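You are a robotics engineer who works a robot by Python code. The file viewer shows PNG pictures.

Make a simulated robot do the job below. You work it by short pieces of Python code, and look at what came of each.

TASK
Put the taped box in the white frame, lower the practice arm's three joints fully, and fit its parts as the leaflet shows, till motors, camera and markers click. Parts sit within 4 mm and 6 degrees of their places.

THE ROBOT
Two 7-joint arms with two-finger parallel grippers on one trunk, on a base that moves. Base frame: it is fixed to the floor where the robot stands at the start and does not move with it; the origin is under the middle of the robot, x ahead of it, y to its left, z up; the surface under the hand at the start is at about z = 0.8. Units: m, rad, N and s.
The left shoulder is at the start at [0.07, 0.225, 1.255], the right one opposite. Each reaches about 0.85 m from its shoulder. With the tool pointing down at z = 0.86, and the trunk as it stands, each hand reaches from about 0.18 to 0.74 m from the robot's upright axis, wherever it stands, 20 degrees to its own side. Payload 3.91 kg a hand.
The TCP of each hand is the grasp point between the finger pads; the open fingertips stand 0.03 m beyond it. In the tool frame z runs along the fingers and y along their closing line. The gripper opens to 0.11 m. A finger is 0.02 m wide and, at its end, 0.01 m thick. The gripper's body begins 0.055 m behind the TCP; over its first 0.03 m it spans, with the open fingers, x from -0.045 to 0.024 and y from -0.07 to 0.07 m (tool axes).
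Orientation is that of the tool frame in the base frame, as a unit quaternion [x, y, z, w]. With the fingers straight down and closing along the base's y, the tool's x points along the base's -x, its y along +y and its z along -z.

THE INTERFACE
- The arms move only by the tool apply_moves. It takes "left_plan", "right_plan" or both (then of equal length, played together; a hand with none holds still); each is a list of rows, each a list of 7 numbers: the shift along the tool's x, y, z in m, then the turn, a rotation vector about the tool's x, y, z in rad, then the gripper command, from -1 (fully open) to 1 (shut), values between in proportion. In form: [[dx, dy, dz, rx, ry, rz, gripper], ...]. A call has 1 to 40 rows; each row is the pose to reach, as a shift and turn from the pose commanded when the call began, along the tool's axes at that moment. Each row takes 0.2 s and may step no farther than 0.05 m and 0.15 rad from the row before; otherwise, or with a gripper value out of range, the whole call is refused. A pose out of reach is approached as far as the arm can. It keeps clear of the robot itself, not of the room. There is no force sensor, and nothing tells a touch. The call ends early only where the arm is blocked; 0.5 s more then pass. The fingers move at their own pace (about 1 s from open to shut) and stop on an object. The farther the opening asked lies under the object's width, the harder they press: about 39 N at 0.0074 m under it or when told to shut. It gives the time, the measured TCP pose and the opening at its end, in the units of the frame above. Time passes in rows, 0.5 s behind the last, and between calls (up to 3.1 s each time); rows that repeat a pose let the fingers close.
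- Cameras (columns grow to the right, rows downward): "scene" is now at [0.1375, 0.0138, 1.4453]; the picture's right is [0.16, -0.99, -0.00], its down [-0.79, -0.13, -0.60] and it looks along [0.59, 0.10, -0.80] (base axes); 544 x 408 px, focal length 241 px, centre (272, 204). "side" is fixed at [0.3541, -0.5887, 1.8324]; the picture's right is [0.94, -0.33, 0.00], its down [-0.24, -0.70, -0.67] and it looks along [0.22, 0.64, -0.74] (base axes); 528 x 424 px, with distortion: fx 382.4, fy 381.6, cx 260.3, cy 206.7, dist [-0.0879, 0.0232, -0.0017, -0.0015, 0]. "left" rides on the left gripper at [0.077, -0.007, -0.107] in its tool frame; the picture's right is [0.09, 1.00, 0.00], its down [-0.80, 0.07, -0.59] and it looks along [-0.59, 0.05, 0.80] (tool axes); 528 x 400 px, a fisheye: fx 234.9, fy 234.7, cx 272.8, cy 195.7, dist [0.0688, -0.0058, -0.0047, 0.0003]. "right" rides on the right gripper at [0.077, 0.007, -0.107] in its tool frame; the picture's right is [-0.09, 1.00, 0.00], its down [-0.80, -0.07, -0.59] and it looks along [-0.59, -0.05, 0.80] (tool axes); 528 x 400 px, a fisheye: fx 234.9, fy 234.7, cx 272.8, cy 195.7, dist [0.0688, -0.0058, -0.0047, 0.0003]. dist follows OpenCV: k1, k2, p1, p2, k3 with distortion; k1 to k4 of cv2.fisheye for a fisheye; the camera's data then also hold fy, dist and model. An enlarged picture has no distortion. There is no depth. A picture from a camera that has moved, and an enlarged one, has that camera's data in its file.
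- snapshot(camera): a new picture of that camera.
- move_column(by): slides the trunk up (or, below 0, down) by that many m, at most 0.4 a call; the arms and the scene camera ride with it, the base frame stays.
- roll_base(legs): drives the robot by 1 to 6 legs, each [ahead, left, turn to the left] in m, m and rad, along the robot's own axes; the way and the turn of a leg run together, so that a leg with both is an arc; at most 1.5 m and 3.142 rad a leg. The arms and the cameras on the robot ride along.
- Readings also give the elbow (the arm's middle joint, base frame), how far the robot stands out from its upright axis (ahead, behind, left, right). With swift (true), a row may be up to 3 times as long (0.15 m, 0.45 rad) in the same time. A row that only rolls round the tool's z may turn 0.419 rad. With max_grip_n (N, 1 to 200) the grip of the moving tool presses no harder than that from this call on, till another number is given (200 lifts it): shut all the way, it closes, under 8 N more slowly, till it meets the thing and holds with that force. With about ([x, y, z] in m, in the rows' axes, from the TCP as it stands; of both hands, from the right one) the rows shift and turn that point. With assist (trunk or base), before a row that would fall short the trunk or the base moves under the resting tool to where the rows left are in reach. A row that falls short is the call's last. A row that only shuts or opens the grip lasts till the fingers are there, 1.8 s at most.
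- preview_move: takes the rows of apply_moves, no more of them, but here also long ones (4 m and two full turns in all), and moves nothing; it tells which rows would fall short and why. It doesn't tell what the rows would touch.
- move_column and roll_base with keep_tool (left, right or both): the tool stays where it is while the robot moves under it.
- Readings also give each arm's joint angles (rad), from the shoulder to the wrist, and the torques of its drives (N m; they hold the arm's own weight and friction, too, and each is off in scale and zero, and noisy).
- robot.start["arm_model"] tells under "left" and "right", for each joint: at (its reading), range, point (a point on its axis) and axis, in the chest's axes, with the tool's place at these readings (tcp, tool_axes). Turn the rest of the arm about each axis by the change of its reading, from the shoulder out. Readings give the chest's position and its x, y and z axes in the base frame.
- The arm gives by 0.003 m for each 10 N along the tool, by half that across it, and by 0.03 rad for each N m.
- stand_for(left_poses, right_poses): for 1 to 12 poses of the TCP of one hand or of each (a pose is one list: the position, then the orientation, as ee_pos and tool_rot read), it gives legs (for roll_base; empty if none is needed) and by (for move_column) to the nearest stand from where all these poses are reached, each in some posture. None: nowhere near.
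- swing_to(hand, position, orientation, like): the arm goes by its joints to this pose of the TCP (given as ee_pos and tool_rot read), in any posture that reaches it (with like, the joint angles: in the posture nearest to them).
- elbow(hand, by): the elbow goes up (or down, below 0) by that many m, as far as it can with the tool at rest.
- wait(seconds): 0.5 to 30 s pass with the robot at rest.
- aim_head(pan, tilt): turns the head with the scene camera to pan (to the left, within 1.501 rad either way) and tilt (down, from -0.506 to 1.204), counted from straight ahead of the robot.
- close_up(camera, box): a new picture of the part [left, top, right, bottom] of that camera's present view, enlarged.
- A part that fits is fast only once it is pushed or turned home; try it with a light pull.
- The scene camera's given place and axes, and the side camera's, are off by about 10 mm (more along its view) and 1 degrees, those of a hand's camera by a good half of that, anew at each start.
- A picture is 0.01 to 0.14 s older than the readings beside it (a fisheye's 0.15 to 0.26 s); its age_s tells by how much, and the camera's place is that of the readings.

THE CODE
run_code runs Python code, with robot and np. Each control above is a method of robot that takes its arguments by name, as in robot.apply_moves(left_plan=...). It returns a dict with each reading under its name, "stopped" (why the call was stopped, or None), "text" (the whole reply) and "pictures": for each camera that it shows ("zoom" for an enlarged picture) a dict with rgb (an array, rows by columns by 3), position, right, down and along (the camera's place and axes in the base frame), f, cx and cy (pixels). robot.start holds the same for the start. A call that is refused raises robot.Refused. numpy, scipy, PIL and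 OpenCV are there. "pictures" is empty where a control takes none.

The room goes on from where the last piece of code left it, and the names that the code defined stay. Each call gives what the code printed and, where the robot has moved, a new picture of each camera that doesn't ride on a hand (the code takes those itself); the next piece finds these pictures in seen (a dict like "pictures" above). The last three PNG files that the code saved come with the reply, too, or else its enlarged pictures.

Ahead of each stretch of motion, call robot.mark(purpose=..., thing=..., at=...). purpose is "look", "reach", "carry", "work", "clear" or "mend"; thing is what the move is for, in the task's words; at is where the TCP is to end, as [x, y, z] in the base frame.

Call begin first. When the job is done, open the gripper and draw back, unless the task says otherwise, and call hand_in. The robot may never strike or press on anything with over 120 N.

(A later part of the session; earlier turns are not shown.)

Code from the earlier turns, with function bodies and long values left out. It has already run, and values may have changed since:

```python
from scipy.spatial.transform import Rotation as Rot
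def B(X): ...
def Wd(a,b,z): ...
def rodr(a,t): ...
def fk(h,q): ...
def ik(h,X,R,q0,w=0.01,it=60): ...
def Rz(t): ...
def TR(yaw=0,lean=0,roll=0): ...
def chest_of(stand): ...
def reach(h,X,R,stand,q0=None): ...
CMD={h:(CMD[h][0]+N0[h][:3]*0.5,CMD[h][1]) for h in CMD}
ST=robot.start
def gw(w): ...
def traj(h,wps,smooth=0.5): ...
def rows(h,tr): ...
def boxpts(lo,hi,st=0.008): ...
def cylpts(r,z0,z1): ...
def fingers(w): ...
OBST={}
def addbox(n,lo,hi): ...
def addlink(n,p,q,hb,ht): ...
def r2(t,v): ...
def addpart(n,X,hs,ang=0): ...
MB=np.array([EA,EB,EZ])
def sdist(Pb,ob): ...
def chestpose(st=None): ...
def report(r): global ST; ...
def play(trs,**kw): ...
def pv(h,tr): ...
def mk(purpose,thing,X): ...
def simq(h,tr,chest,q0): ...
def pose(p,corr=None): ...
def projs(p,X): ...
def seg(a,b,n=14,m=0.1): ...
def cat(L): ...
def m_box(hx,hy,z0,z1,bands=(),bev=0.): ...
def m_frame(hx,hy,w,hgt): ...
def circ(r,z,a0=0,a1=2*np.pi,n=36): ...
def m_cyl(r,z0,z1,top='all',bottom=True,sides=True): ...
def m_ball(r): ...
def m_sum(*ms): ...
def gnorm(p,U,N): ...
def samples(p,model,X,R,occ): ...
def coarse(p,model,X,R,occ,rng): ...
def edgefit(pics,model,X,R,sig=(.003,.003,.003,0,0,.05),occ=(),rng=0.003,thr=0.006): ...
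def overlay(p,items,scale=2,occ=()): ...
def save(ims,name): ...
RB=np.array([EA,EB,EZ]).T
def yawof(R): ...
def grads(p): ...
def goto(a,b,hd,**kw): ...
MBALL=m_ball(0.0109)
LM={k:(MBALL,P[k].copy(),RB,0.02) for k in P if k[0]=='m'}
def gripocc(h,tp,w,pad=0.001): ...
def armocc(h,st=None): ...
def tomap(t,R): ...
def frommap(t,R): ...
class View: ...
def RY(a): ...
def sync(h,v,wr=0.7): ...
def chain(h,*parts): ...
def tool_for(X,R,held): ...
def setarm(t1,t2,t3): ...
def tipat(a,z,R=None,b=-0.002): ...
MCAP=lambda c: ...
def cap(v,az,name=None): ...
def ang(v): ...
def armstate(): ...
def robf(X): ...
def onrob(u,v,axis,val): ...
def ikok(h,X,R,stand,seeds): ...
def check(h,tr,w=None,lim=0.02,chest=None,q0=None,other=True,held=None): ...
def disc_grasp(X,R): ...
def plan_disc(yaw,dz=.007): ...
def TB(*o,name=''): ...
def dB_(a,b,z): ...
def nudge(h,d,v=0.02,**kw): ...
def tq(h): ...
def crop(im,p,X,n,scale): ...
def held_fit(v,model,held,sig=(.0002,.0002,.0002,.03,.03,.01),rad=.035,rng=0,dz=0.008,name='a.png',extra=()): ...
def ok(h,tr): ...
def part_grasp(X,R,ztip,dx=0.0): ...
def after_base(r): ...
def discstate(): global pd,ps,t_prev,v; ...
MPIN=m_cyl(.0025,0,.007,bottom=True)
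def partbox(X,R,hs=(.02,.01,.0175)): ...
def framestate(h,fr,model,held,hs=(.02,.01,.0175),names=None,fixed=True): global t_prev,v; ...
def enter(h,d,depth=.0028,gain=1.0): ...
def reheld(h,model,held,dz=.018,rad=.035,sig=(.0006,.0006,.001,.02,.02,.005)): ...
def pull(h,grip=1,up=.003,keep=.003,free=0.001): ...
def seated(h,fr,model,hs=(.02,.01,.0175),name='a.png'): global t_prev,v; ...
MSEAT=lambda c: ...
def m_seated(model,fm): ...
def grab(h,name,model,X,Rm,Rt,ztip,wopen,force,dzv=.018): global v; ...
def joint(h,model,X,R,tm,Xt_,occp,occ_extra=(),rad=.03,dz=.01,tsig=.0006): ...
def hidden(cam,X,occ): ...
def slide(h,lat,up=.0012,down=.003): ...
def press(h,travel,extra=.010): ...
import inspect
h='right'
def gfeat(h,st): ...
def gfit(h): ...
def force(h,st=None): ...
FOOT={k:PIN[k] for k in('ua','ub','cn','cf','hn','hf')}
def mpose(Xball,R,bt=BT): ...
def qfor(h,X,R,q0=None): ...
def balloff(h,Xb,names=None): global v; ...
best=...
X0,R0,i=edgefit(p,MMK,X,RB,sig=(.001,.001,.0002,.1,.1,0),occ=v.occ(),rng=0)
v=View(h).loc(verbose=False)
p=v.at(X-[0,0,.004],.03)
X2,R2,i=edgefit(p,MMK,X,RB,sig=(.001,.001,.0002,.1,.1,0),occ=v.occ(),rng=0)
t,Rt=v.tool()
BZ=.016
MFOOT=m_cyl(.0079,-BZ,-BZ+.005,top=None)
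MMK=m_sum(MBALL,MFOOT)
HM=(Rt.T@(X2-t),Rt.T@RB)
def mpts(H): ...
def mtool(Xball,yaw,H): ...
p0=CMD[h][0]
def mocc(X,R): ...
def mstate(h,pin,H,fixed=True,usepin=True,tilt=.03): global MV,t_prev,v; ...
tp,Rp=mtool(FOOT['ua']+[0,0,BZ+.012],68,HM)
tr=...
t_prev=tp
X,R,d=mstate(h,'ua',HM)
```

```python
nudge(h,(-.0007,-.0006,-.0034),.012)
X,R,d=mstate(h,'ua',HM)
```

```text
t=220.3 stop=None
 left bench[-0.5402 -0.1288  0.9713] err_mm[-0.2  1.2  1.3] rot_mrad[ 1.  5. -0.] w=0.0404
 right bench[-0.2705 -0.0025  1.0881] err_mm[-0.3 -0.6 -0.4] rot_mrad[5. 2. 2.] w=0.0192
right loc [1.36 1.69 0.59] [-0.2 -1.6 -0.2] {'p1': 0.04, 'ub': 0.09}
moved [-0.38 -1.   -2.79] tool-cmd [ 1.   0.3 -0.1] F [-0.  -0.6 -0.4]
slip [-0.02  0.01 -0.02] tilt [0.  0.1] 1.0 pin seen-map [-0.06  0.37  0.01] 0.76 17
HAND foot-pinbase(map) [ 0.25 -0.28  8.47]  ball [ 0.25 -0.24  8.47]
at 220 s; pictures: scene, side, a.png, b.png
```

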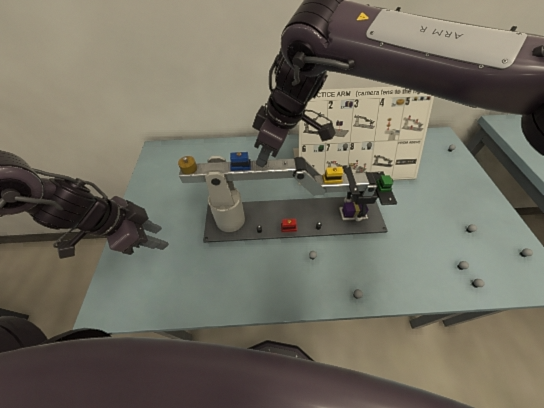

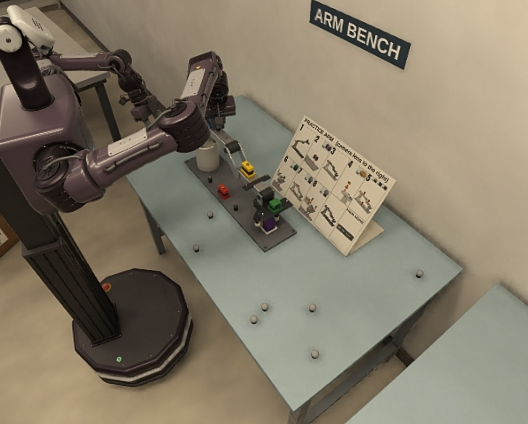

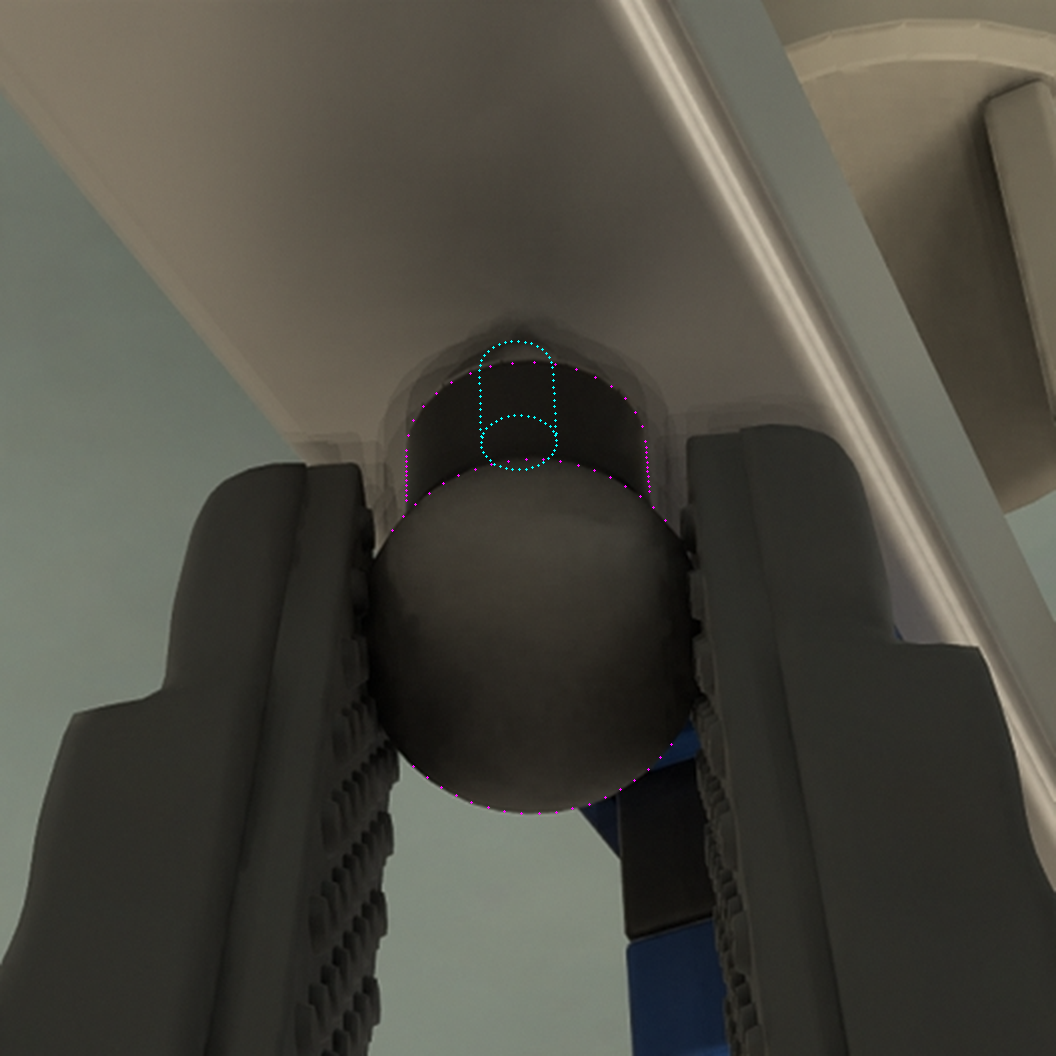

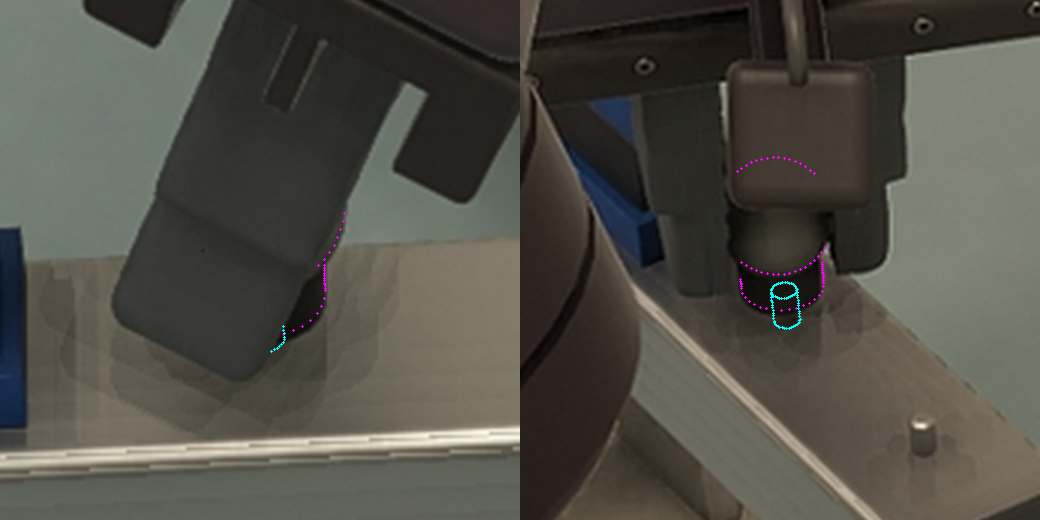

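```python
p0=CMD[h][0]; lat=dB_(-.0003,.0004,0)
play({h:chain(h,[(p0+lat-[0,0,.0008],None,None,.006),(p0+lat-[0,0,.0042],None,None,.008)])})
X,R,d=mstate(h,'ua',HM,usepin=False)
```

```text
t=221.6 stop=None
 left bench[-0.5399 -0.1288  0.9713] err_mm[0.1 1.2 1.3] rot_mrad[ 1.  5. -0.] w=0.0404
 right bench[-0.2696 -0.002   1.0837] err_mm[ 0.9 -0.5 -0.6] rot_mrad[7. 4. 1.] w=0.0192
right loc [1.24 1.21 0.85] [-1.8 -1.4  0.4] {'p1': 0.06, 'ub': 0.11}
moved [ 0.31  0.01 -4.  ] tool-cmd [ 1.6 -0.1  0.1] F [ 0.7 -1.1  1.6]
slip [-0.01 -0.    0.04] tilt [0.2 0.3] 1.0 pin seen-map [0. 0. 0.] 0 0
HAND foot-pinbase(map) [ 0.52 -0.33  4.54]  ball [ 0.56 -0.25  4.54]
at 222 s; pictures: scene, side, a.png, b.png
```

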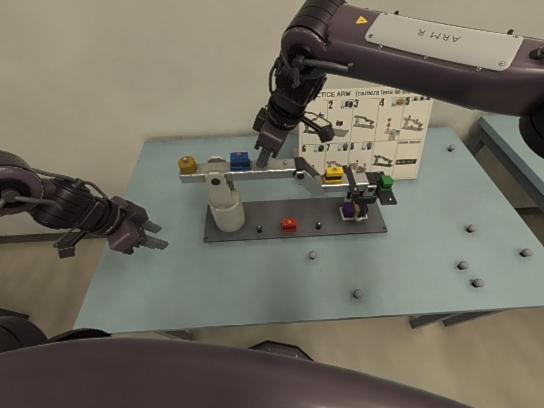

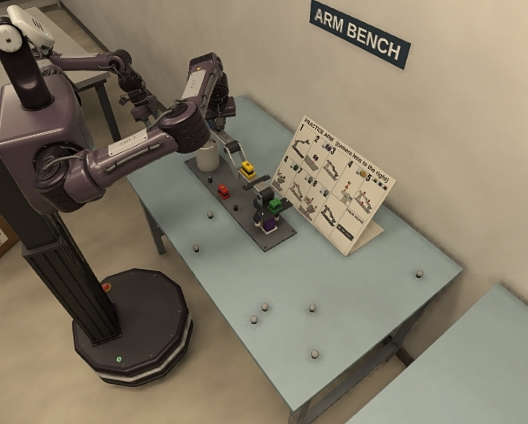

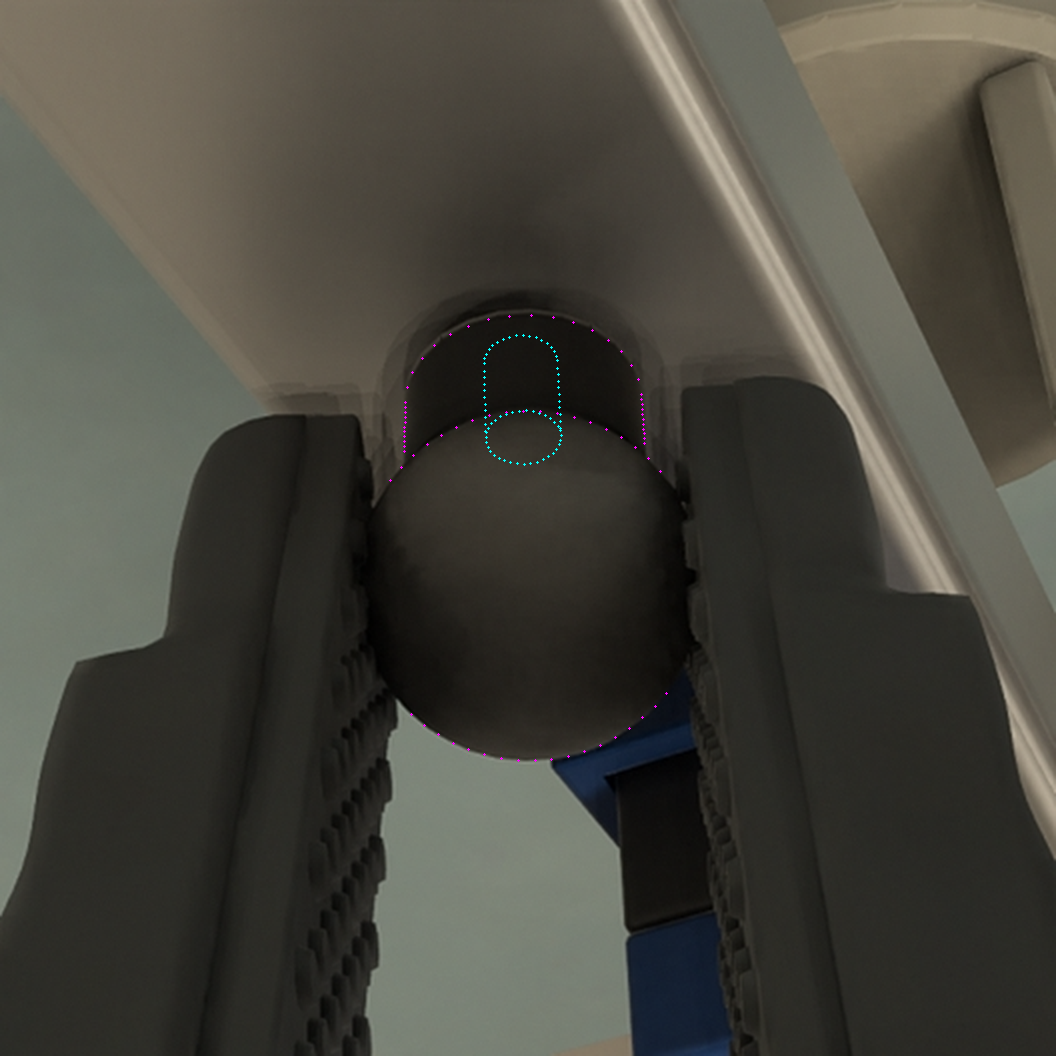

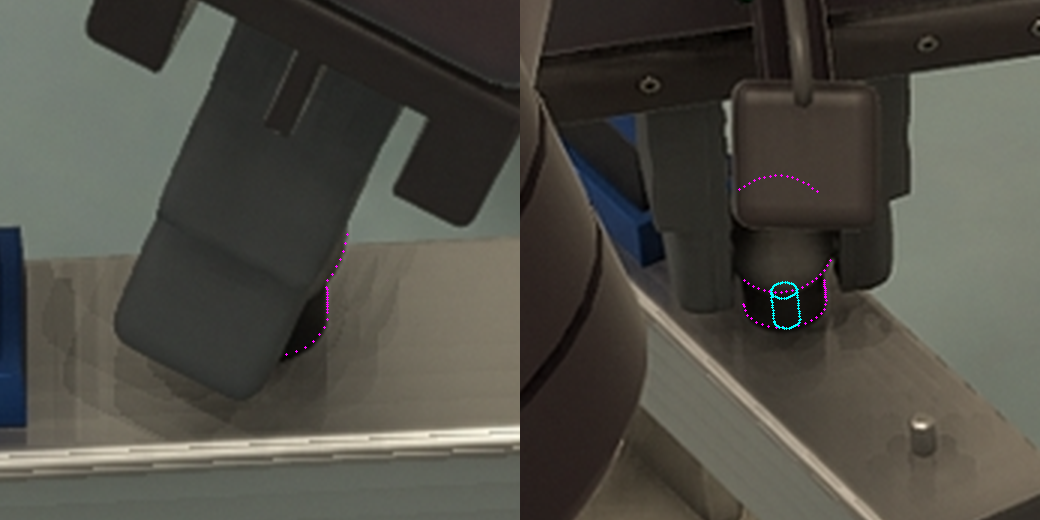

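```python
mk('work','marker',CMD[h][0]-[0,0,.0045])
press(h,.0045,extra=.009)
X,R,d=mstate(h,'ua',HM,usepin=False)
```

```text
t=223.5 stop=None
 left bench[-0.5388 -0.1305  0.9713] err_mm[ 1.2 -0.5  1.3] rot_mrad[ 3.  4. -3.] w=0.0404
 right bench[-0.27   -0.0007  1.0811] err_mm[ 1.   0.6 10.3] rot_mrad[8. 8. 4.] w=0.0192
right loc [ 1.02  0.55 -0.4 ] [ 0.8 -0.9 -0.7] {'p1': 0.01, 'ub': 0.03}
moved [-0.33  0.01 -4.45] tool-cmd [ 1.8 -0.3  9.1] F [ -3.1   5.4 -19.7]
slip [ 0.04 -0.03  0.07] tilt [-0.9  0.4] 1.0 pin seen-map [0. 0. 0.] 0 0
HAND foot-pinbase(map) [ 0.42 -0.27  0.15]  ball [ 0.17 -0.16  0.15]
at 224 s; pictures: scene, side, a.png, b.png
```

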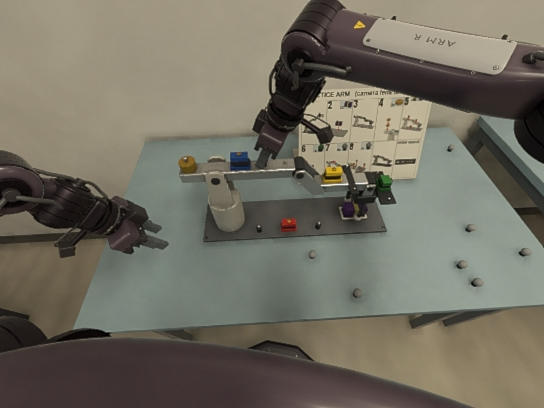

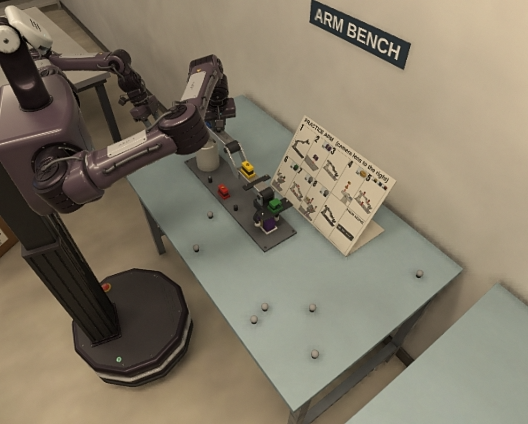

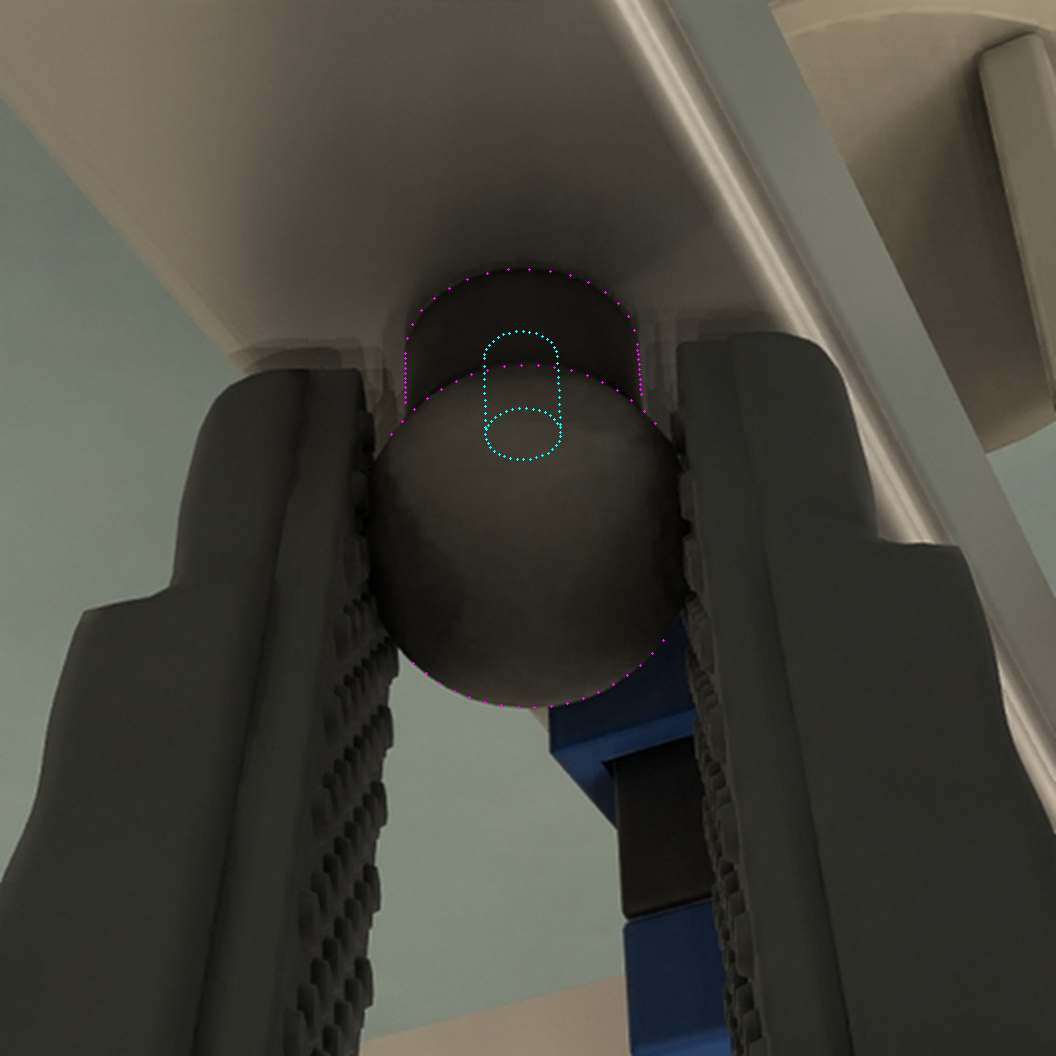

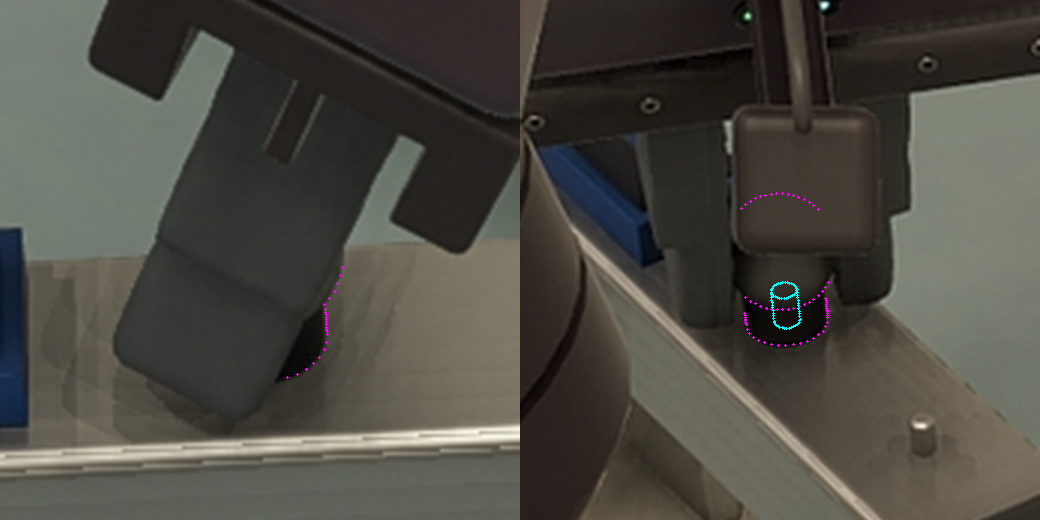

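```python
def mseat(h,pin):
    global v,t_prev
    Xp=LM[pin][1]; v=View(h).loc(names=[n for n in LM if n!=pin],verbose=False); t,Rt=v.tool()
    print('hand moved',(MB@(t-t_prev)*1000).round(2),'tool-cmd',(MB@(t-CMD[h][0])*1000).round(1),'F',force(h),'w',ST[h+'_grip_width']); t_prev=t
    p=v.at(Xp+[0,0,.016],.03); X0=MV['X']
    res=[edgefit(p,MMK,X0+[0,0,dz],MV['R'],sig=(.0002,.0002,.001,.01,.01,0),occ=v.occ(),rng=0) for dz in np.arange(0,.0041,.001)]
    X,R,i=max(res,key=lambda x:x[2]['inl']); print('marker moved',(MB@(X-X0)*1000).round(2),'ball-seat',(MB@(X-Xp-[0,0,BZ])*1000).round(2),i['inl'],'in tool',(Rt.T@(X-t)*1000).round(2))
    save(overlay(p,[(MMK,X,R)],2,occ=v.occ()),'a.png'); return X,R
pull(h,grip=1,up=.0025,keep=.002,free=.001)
X,R=mseat(h,'ua')
```

```text
t=224.5 stop=None
 left bench[-0.539  -0.1299  0.9713] err_mm[1.  0.1 1.3] rot_mrad[ 1.  5. -0.] w=0.0404
 right bench[-0.27   -0.0007  1.0811] err_mm[-0.   0.7  4.1] rot_mrad[8. 6. 1.] w=0.0192
t=226.4 stop=None
 left bench[-0.5392 -0.1296  0.9711] err_mm[0.8 0.4 1.1] rot_mrad[ 1.  5. -0.] w=0.0404
 right bench[-0.2696 -0.002   1.0805] err_mm[ 0.3 -0.5 -1. ] rot_mrad[-3.  5.  4.] w=0.0208
hand moved [ 0.06  0.2  -0.47] tool-cmd [ 0.8  0.1 -2. ] F [ 3.7 -0.1  3.6] w 0.0208
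marker moved [ 0.07 -0.02  0.32] ball-seat [ 0.24 -0.17  0.47] 1.0 in tool [ 1.02 -0.04 19.93]
at 226 s; pictures: scene, side, a.png
```

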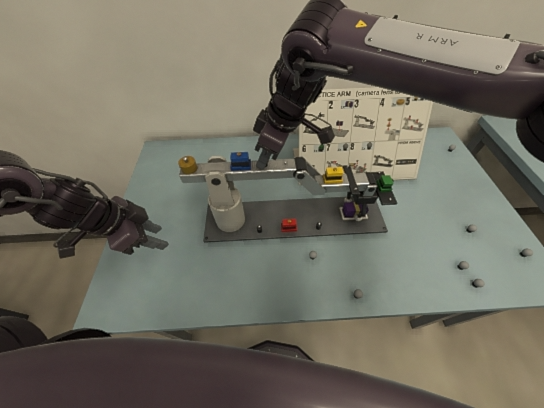

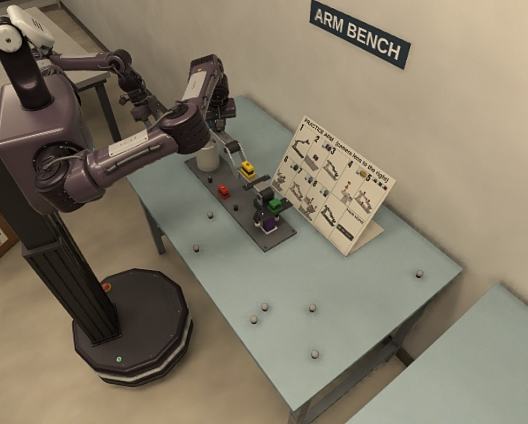

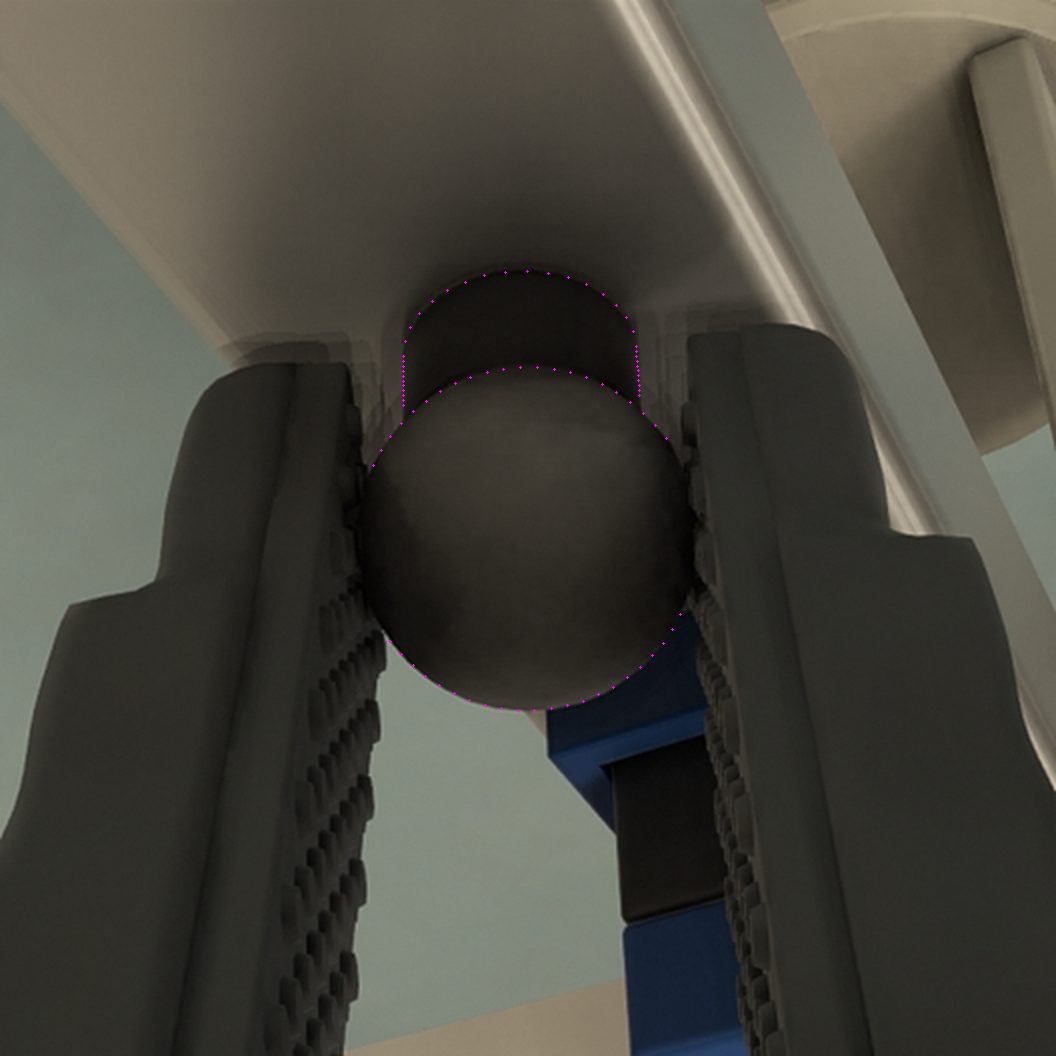

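```python
nudge(h,(-.0005,0,.0012),.01)
X,R=mseat(h,'ua')
```

```text
t=227.8 stop=None
 left bench[-0.539  -0.1298  0.9713] err_mm[1.  0.2 1.3] rot_mrad[ 1.  5. -0.] w=0.0404
 right bench[-0.2692 -0.0011  1.0817] err_mm[ 1.3  0.4 -1. ] rot_mrad[-2. -6.  2.] w=0.0209
hand moved [-0.16 -0.01  2.14] tool-cmd [ 1.1  0.1 -1. ] F [0.2 2.5 4.4] w 0.0209
marker moved [ 0.04 -0.12  0.44] ball-seat [ 0.21 -0.27  0.59] 1.0 in tool [ 1.66  0.02 21.79]
at 228 s; pictures: scene, side, a.png
```

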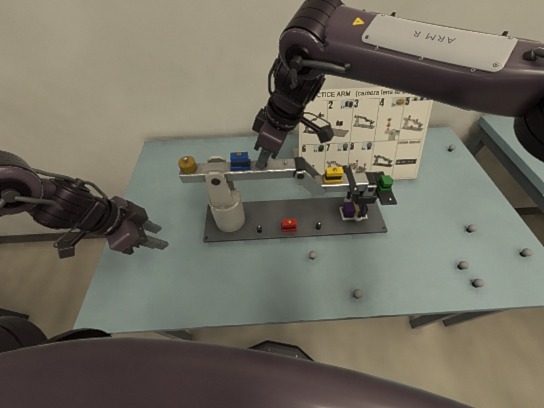

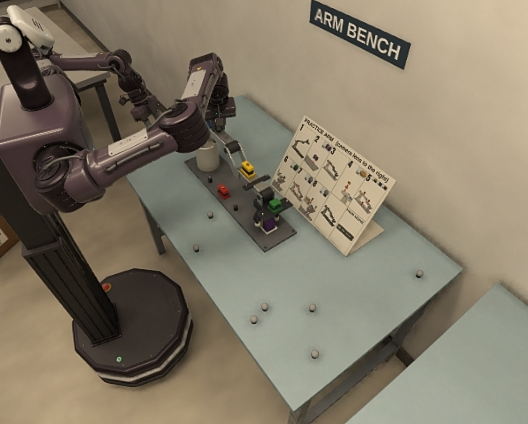

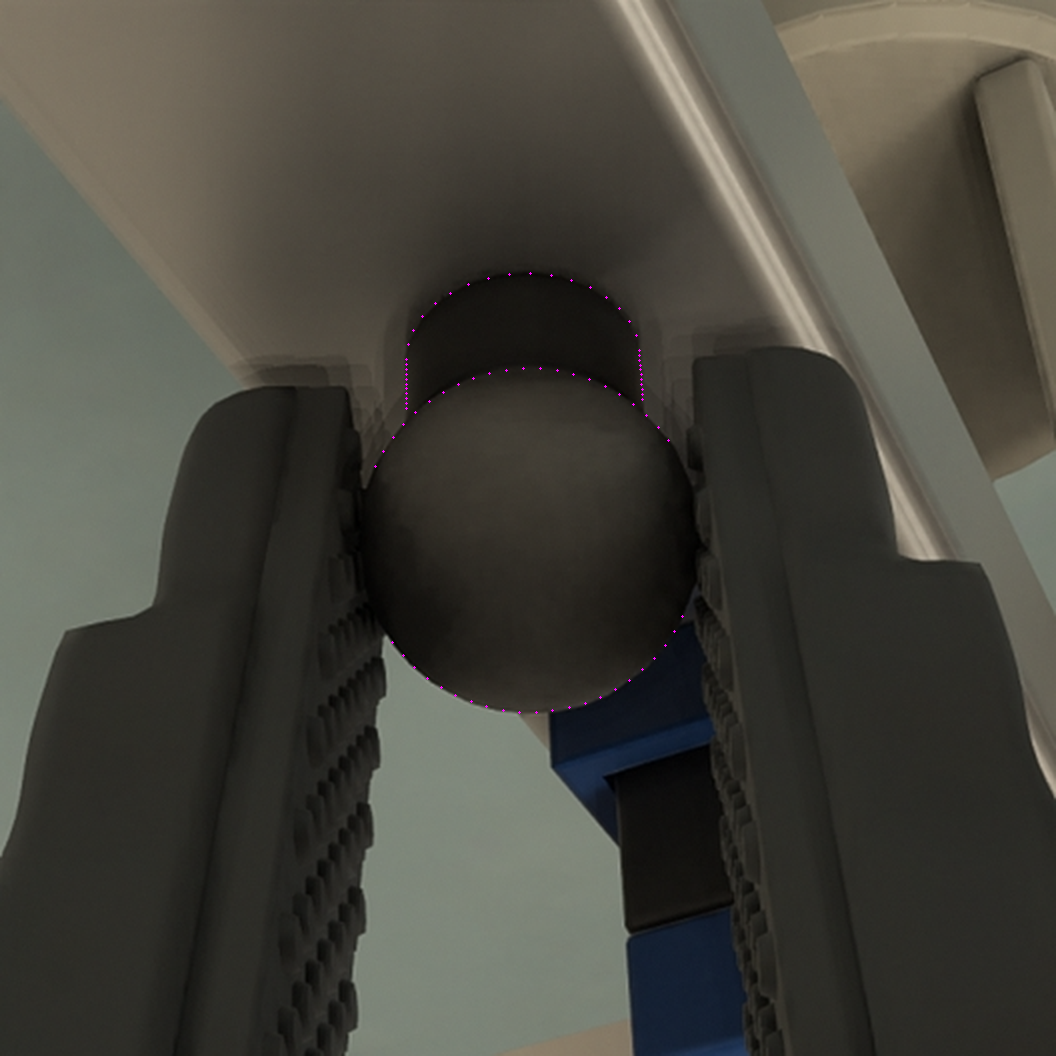

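```python
BT=np.array([.001,0,.021])
def mdone(pin):
    Xb=FOOT[pin]+[0,0,BZ]; LM.pop(pin); LM['k_'+pin]=(MBALL,Xb+[0,0,.0002],RB,LM['m8'][3] if 'm8' in LM else .02); b=B(Xb); addbox('k_'+pin,b+[-.01,-.01,-BZ],b+[.01,.01,.011])
def mreach(name,R,via,rel=.031,go=True,wop=.038):
    "release (if rel), travel to a hover over the marker"
    p0=CMD[h][0]; g=mpose(LM[name][1],R,BT)
    wps=via+[(g+[0,0,.055],R,gw(wop),.2),(g+[0,0,.022],None,None,.11)]
    trm=chain(h,gw(rel),wps); check(h,trm,w=rel); t_=ok(h,trm); print(t_)
    if not(go and t_.startswith('every')): return False
    mk('clear','marker',via[0][0]); play({h:trm[:1]},max_grip_n=20)
    mk('reach','marker',g); r=play({h:trm[1:]}); return not r['stopped']
def mgrab(name,R,tol=.00055):
    global v,HM
    others=[n for n in LM if n!=name]; Xb=LM[name][1]
    X,p=balloff(h,Xb,others); assert np.linalg.norm(X-Xb)<.004; sync(h,v,.2); g=mpose(X,R,BT)
    play({h:chain(h,[(g+[0,0,.008],R,gw(.031),.05),(g,None,None,.03)])})
    for k in range(2):
        X,p=balloff(h,X,others); t,Rt=v.tool(); e=Rt.T@(X-t)-BT
        if abs(e[1])<tol: break
        play({h:chain(h,[(CMD[h][0]+Rt[:,1]*e[1]*.9,None,None,.005)])})
    else: X,p=balloff(h,X,others); t,Rt=v.tool(); e=Rt.T@(X-t)-BT; assert abs(e[1])<.0008
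    assert np.abs(e).max()<.003
    _,R0,i0=edgefit(p,MMK,X,RB,sig=(.001,.001,.0002,.1,.1,0),occ=v.occ(),rng=0)
    play({h:chain(h,1.0)},max_grip_n=60); LM.pop(name); OBST.pop(name)
    v=View(h).loc(verbose=False); p=v.at(X-[0,0,.004],.03)
    X2,R2,i=edgefit(p,MMK,X,RB,sig=(.001,.001,.0002,.1,.1,0),occ=v.occ(),rng=0); t,Rt=v.tool()
    print('moved',(MB@(X2-X)*1000).round(2),'tilt',np.degrees(RB.T@R0[:,2])[:2].round(1),'->',np.degrees(RB.T@R2[:,2])[:2].round(1),i0['inl'],i['inl'],'in tool',(Rt.T@(X2-t)*1000).round(2))
    save(overlay(p,[(MMK,X2,R2)],1,occ=v.occ()),'a.png'); sync(h,v,.2); HM=(Rt.T@(X2-t),Rt.T@RB); return R2@R0.T
mdone('ua'); print(LM['m8'][3])
p0=CMD[h][0]; Rm_=TR(12,32)
via=[(p0+dB_(.006,-.003,.03),None,None,.12),(Wd(-.21,-.12,1.08),TR(45,25),None,.22),(Wd(-.155,-.15,.97),TR(18,31),None,.22)]
mreach('m2',Rm_,via,go=False)
```

```text
0.02
right 16 rows; ik err 0.0001 q [ 1.36  0.67 -1.99  2.05 -0.65 -0.79  2.18] {'fing-upper': (0.0055, 0), 'fing-bframe': (0.0098, 0), 'fing-pin-0.275': (0.0114, 0), 'fing-bluep': (0.0141, 0), 'fing-k_ua': (-0.0002, 2), 'fing-m2': (0.0078, 15)}
every row is in reach
at 228 s; pictures: scene, side
```

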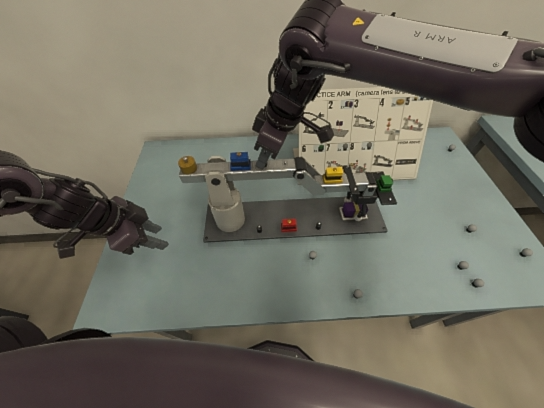

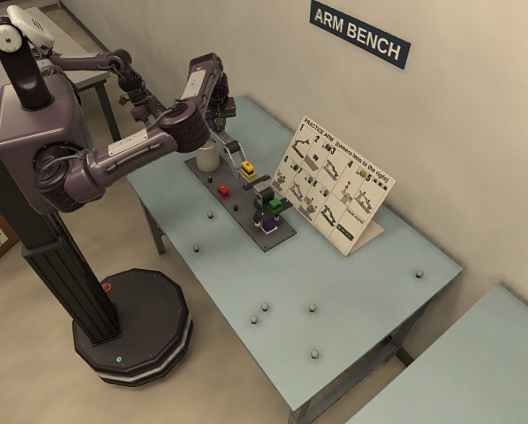

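```python
via=[(p0+dB_(.012,-.005,.045),None,None,.12),(Wd(-.21,-.12,1.09),TR(45,25),None,.22),(Wd(-.155,-.15,.97),TR(18,31),None,.22)]
mreach('m2',Rm_,via,go=False)
```

```text
right 16 rows; ik err 0.0002 q [ 1.36  0.67 -1.99  2.05 -0.65 -0.79  2.18] {'fing-upper': (0.0055, 0), 'fing-bframe': (0.0098, 0), 'fing-pin-0.275': (0.0114, 0), 'fing-bluep': (0.0141, 0), 'fing-k_ua': (0.0019, 1), 'fing-m2': (0.0078, 15)}
every row is in reach
at 228 s; pictures: scene, side
```

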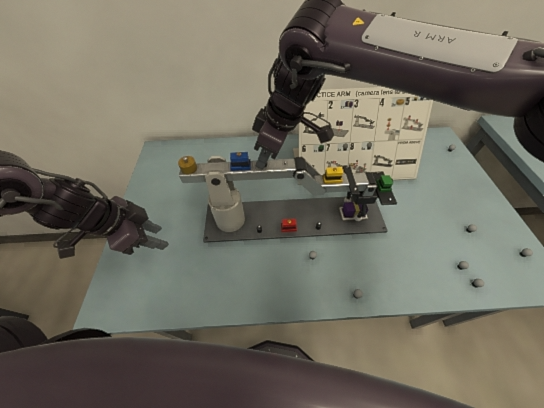

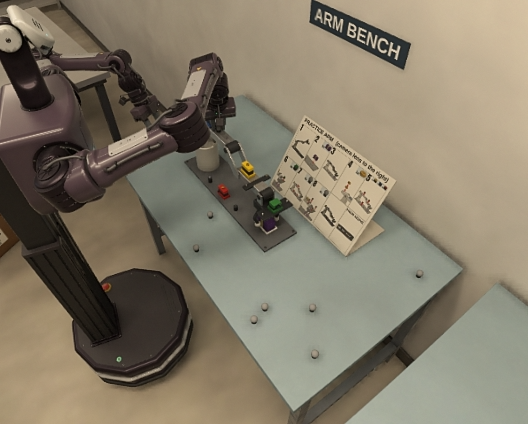

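```python
if mreach('m2',Rm_,via): Rrel=mgrab('m2',Rm_)
vs=View('scene').loc(verbose=False); q_=vs.at(FOOT['ua']+[0,0,.012],.04); X,_,i=edgefit(q_,MBALL,LM['k_ua'][1],RB,sig=(.001,.0003,.001,0,0,0),rng=.002); print('ua',(MB@(X-FOOT['ua'])*1000).round(1),i['inl']); save(overlay(q_,[(MMK,LM['k_ua'][1],RB)],1),'b.png')
```

```text
right 16 rows; ik err 0.0002 q [ 1.36  0.67 -1.99  2.05 -0.65 -0.79  2.18] {'fing-upper': (0.0055, 0), 'fing-bframe': (0.0098, 0), 'fing-pin-0.275': (0.0114, 0), 'fing-bluep': (0.0141, 0), 'fing-k_ua': (0.0019, 1), 'fing-m2': (0.0078, 15)}
every row is in reach
t=228.6 stop=None
 left bench[-0.5391 -0.1297  0.9711] err_mm[0.9 0.3 1.1] rot_mrad[ 1.  5. -0.] w=0.0404
 right bench[-0.2719 -0.0008  1.0847] err_mm[-1.4  0.7  2. ] rot_mrad[4. 2. 3.] w=0.0311
t=232.1 stop=None
 left bench[-0.5388 -0.1299  0.9713] err_mm[1.2 0.1 1.3] rot_mrad[ 1.  5. -0.] w=0.0404
 right bench[-0.1487 -0.1436  0.8575] err_mm[-0.8  0.4  1.4] rot_mrad[5. 2. 3.] w=0.0378
ball in tool [13.39  0.19 40.83] vs map [-0.5  -0.03 -0.11] 0.97 tip z 0.8269
sync right [-0.27 -0.15  1.22] [ 3.8  1.5 -0.8]
t=233.9 stop=None
 left bench[-0.539  -0.1297  0.9712] err_mm[1.  0.3 1.2] rot_mrad[ 1.  5. -0.] w=0.0404
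 right bench[-0.1483 -0.143   0.8324] err_mm[ 0.1  1.  -1.6] rot_mrad[-4. -3. -1.] w=0.0311
ball in tool [ 1.44 -0.49 19.27] vs map [ 0.09 -0.14  0.13] 1.0 tip z 0.8024
t=234.5 stop=None
 left bench[-0.539  -0.1298  0.9712] err_mm[1.  0.2 1.2] rot_mrad[ 1.  5. -0.] w=0.0404
 right bench[-0.1483 -0.143   0.8324] err_mm[ 0.1  1.  -1.6] rot_mrad[ 6. -4.  1.] w=0.0193
moved [-0.35 -1.09 -0.16] tilt [0.4 2.4] -> [0.4 1. ] 0.83 0.74 in tool [ 2.14 -0.14 18.88]
sync right [-0.89  0.68 -1.26] [ 5.2 -3.5 -0.8]
ua [ 0.   0.1 16.2] 0.98
at 235 s; pictures: scene, side, a.png, b.png
```

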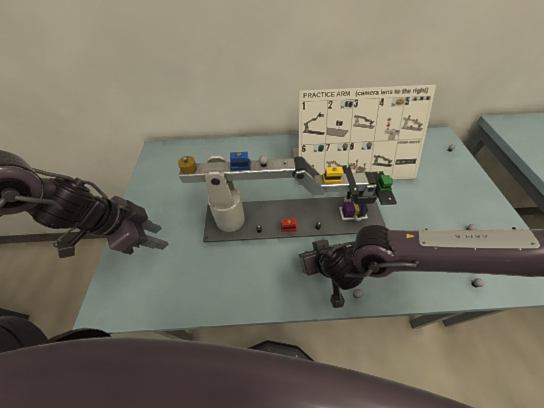

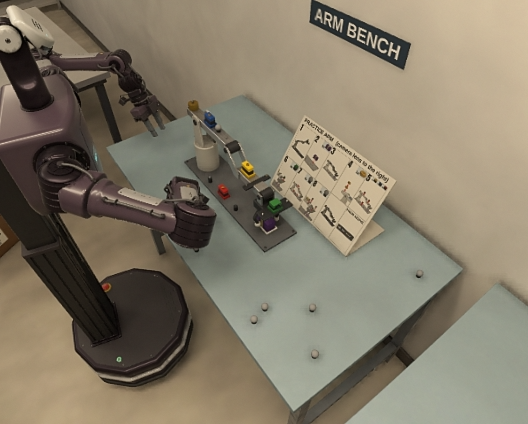

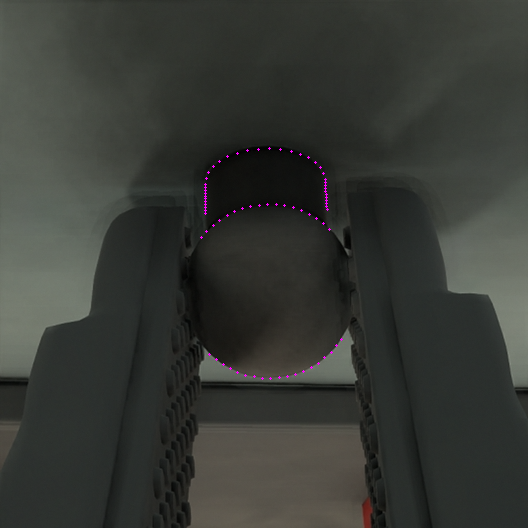

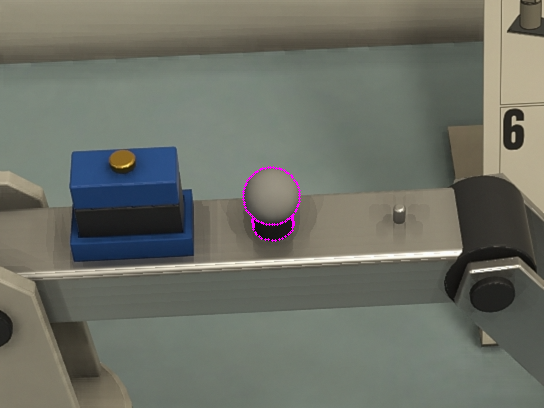

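```python
def mcarry(pin,yaw,via,gap=.012,go=True):
    global t_prev
    tp,Rp=mtool(FOOT[pin]+[0,0,BZ+gap],yaw,HM); wps=via(tp,Rp)+[(tp+[0,0,.010],Rp,None,.06),(tp,None,None,.03)]
    tr=chain(h,wps); check(h,tr,w=.02,held=mpts(HM)); t_=ok(h,tr); print(t_)
    if not(go and t_.startswith('every')): return False
    mk('carry','marker',tp-[0,0,gap]); r=play({h:tr}); t_prev=tp; return not r['stopped']
p0=CMD[h][0]
viaf=lambda tp,Rp:[(p0+dB_(-.005,0,.03),None,None,.12),(tp+dB_(.05,-.06,.012),Rp,None,.2),(tp+dB_(.005,-.012,.014),None,None,.14)]
mcarry('p1',14,viaf,go=False)
```

```text
right 12 rows; ik err 0.0002 q [ 1.33  0.11 -1.8   1.56 -0.92 -0.69  2.37] {'fing-table': (0.0063, 0), 'held-table': (0.0039, 0), 'fing-post-0.3': (0.0063, 11), 'held-post-0.3': (0.0038, 11), 'fing-pedestal': (0.0178, 10)}
every row is in reach
at 235 s; pictures: scene, side
```

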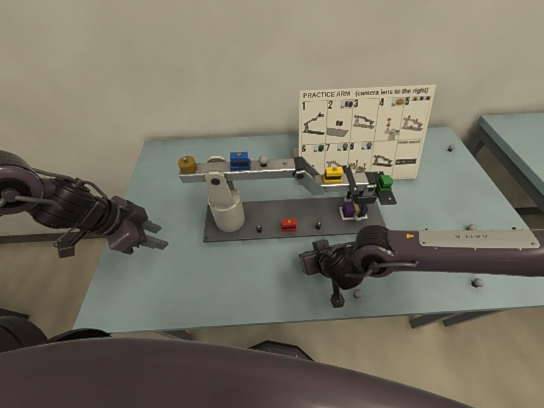

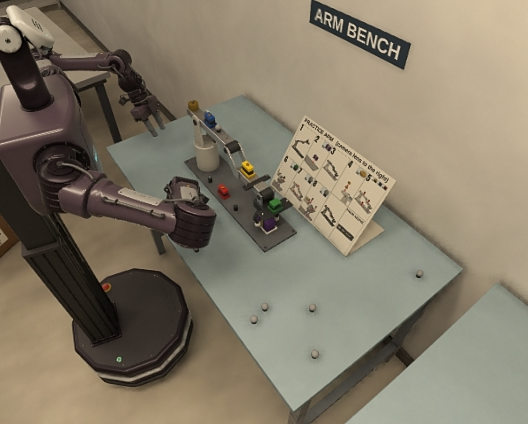

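```python
if mcarry('p1',14,viaf): X,R,d=mstate(h,'p1',HM)
```

```text
right 12 rows; ik err 0.0002 q [ 1.33  0.11 -1.8   1.56 -0.92 -0.69  2.37] {'fing-table': (0.0063, 0), 'held-table': (0.0039, 0), 'fing-post-0.3': (0.0063, 11), 'held-post-0.3': (0.0038, 11), 'fing-pedestal': (0.0178, 10)}
every row is in reach
t=237.1 stop=None
 left bench[-0.5388 -0.1296  0.9712] err_mm[1.2 0.4 1.2] rot_mrad[ 1.  5. -0.] w=0.0404
 right bench[-0.2962 -0.0542  0.8758] err_mm[ 1.7 -1.8  1.9] rot_mrad[-1.  0. -3.] w=0.0192
right loc [ 1.   -0.11  1.26] [ 0.8 -2.1 -0.6] {'p2': 0.05, 'redp': 0.02}
moved [ 2.78 -0.94  2.24] tool-cmd [ 2.8 -0.9  2.2] F [-0.7  0.5 -0.6]
slip [-0.05  0.05 -0.06] tilt [-0.2  0.4] 0.89 pin seen-map [-0.21 -0.52 -0.03] 0.78 104
HAND foot-pinbase(map) [ 2.86 -1.02 14.17]  ball [ 2.79 -0.91 14.17]
at 237 s; pictures: scene, side, a.png, b.png
```

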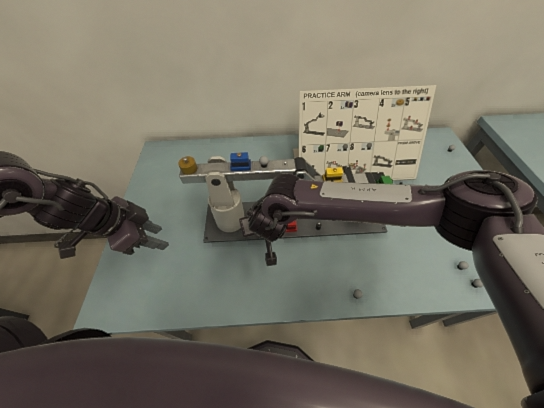

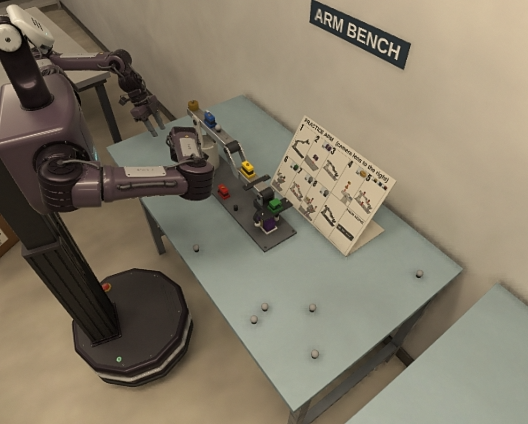

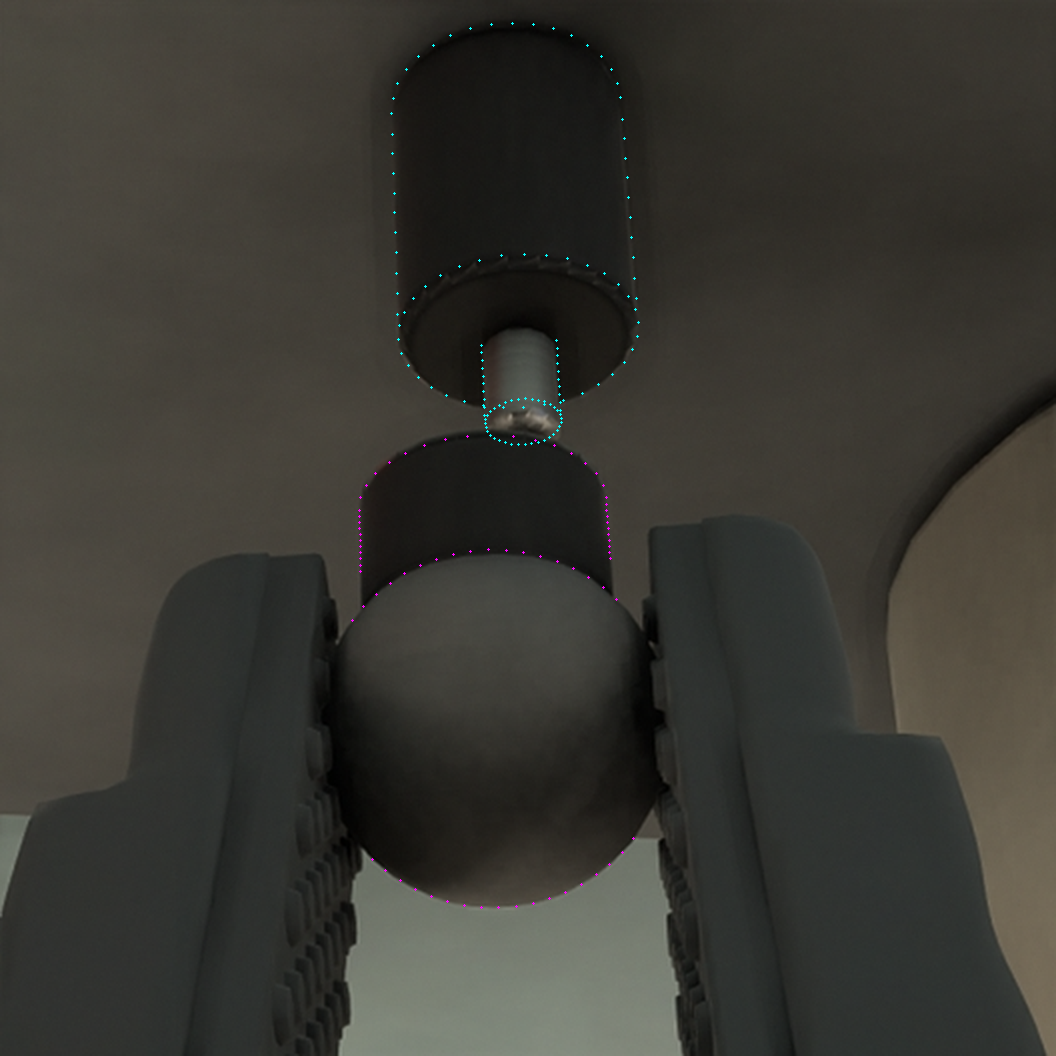

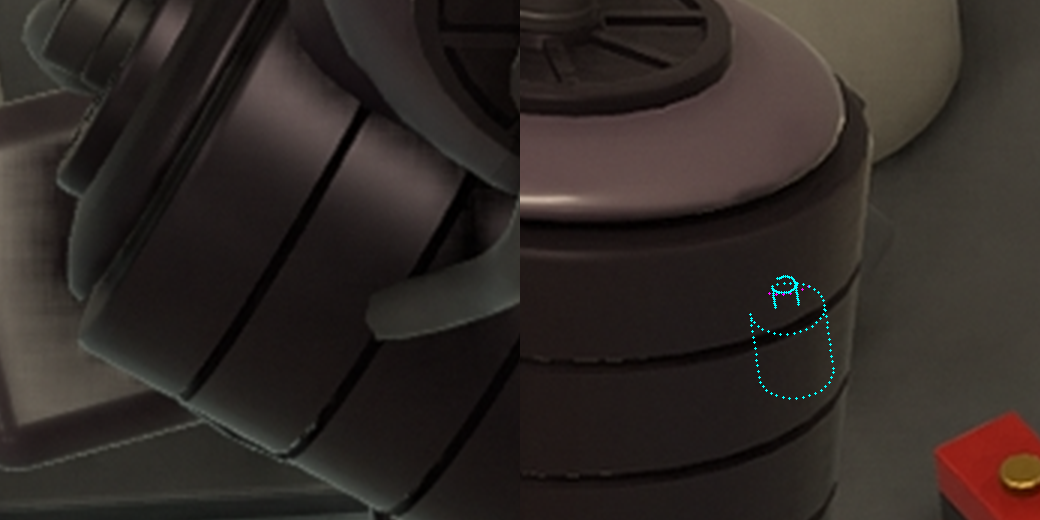

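```python
vl=View('left').loc(); Xp=LM['p1'][1]; q_=vl.at(Xp+[0,0,.012],.035)
g=gripocc(h,v.tool(),ST[h+'_grip_width'])
save(overlay(q_,[(MMK,X,R),(LM['p1'][0],Xp,RB)],2,occ=g),'a.png')
```

```text
left loc [0.02 0.17 0.01] [ 0.2 -0.1  0.6] {'m1': 0.0}
at 237 s; pictures: a.png
```

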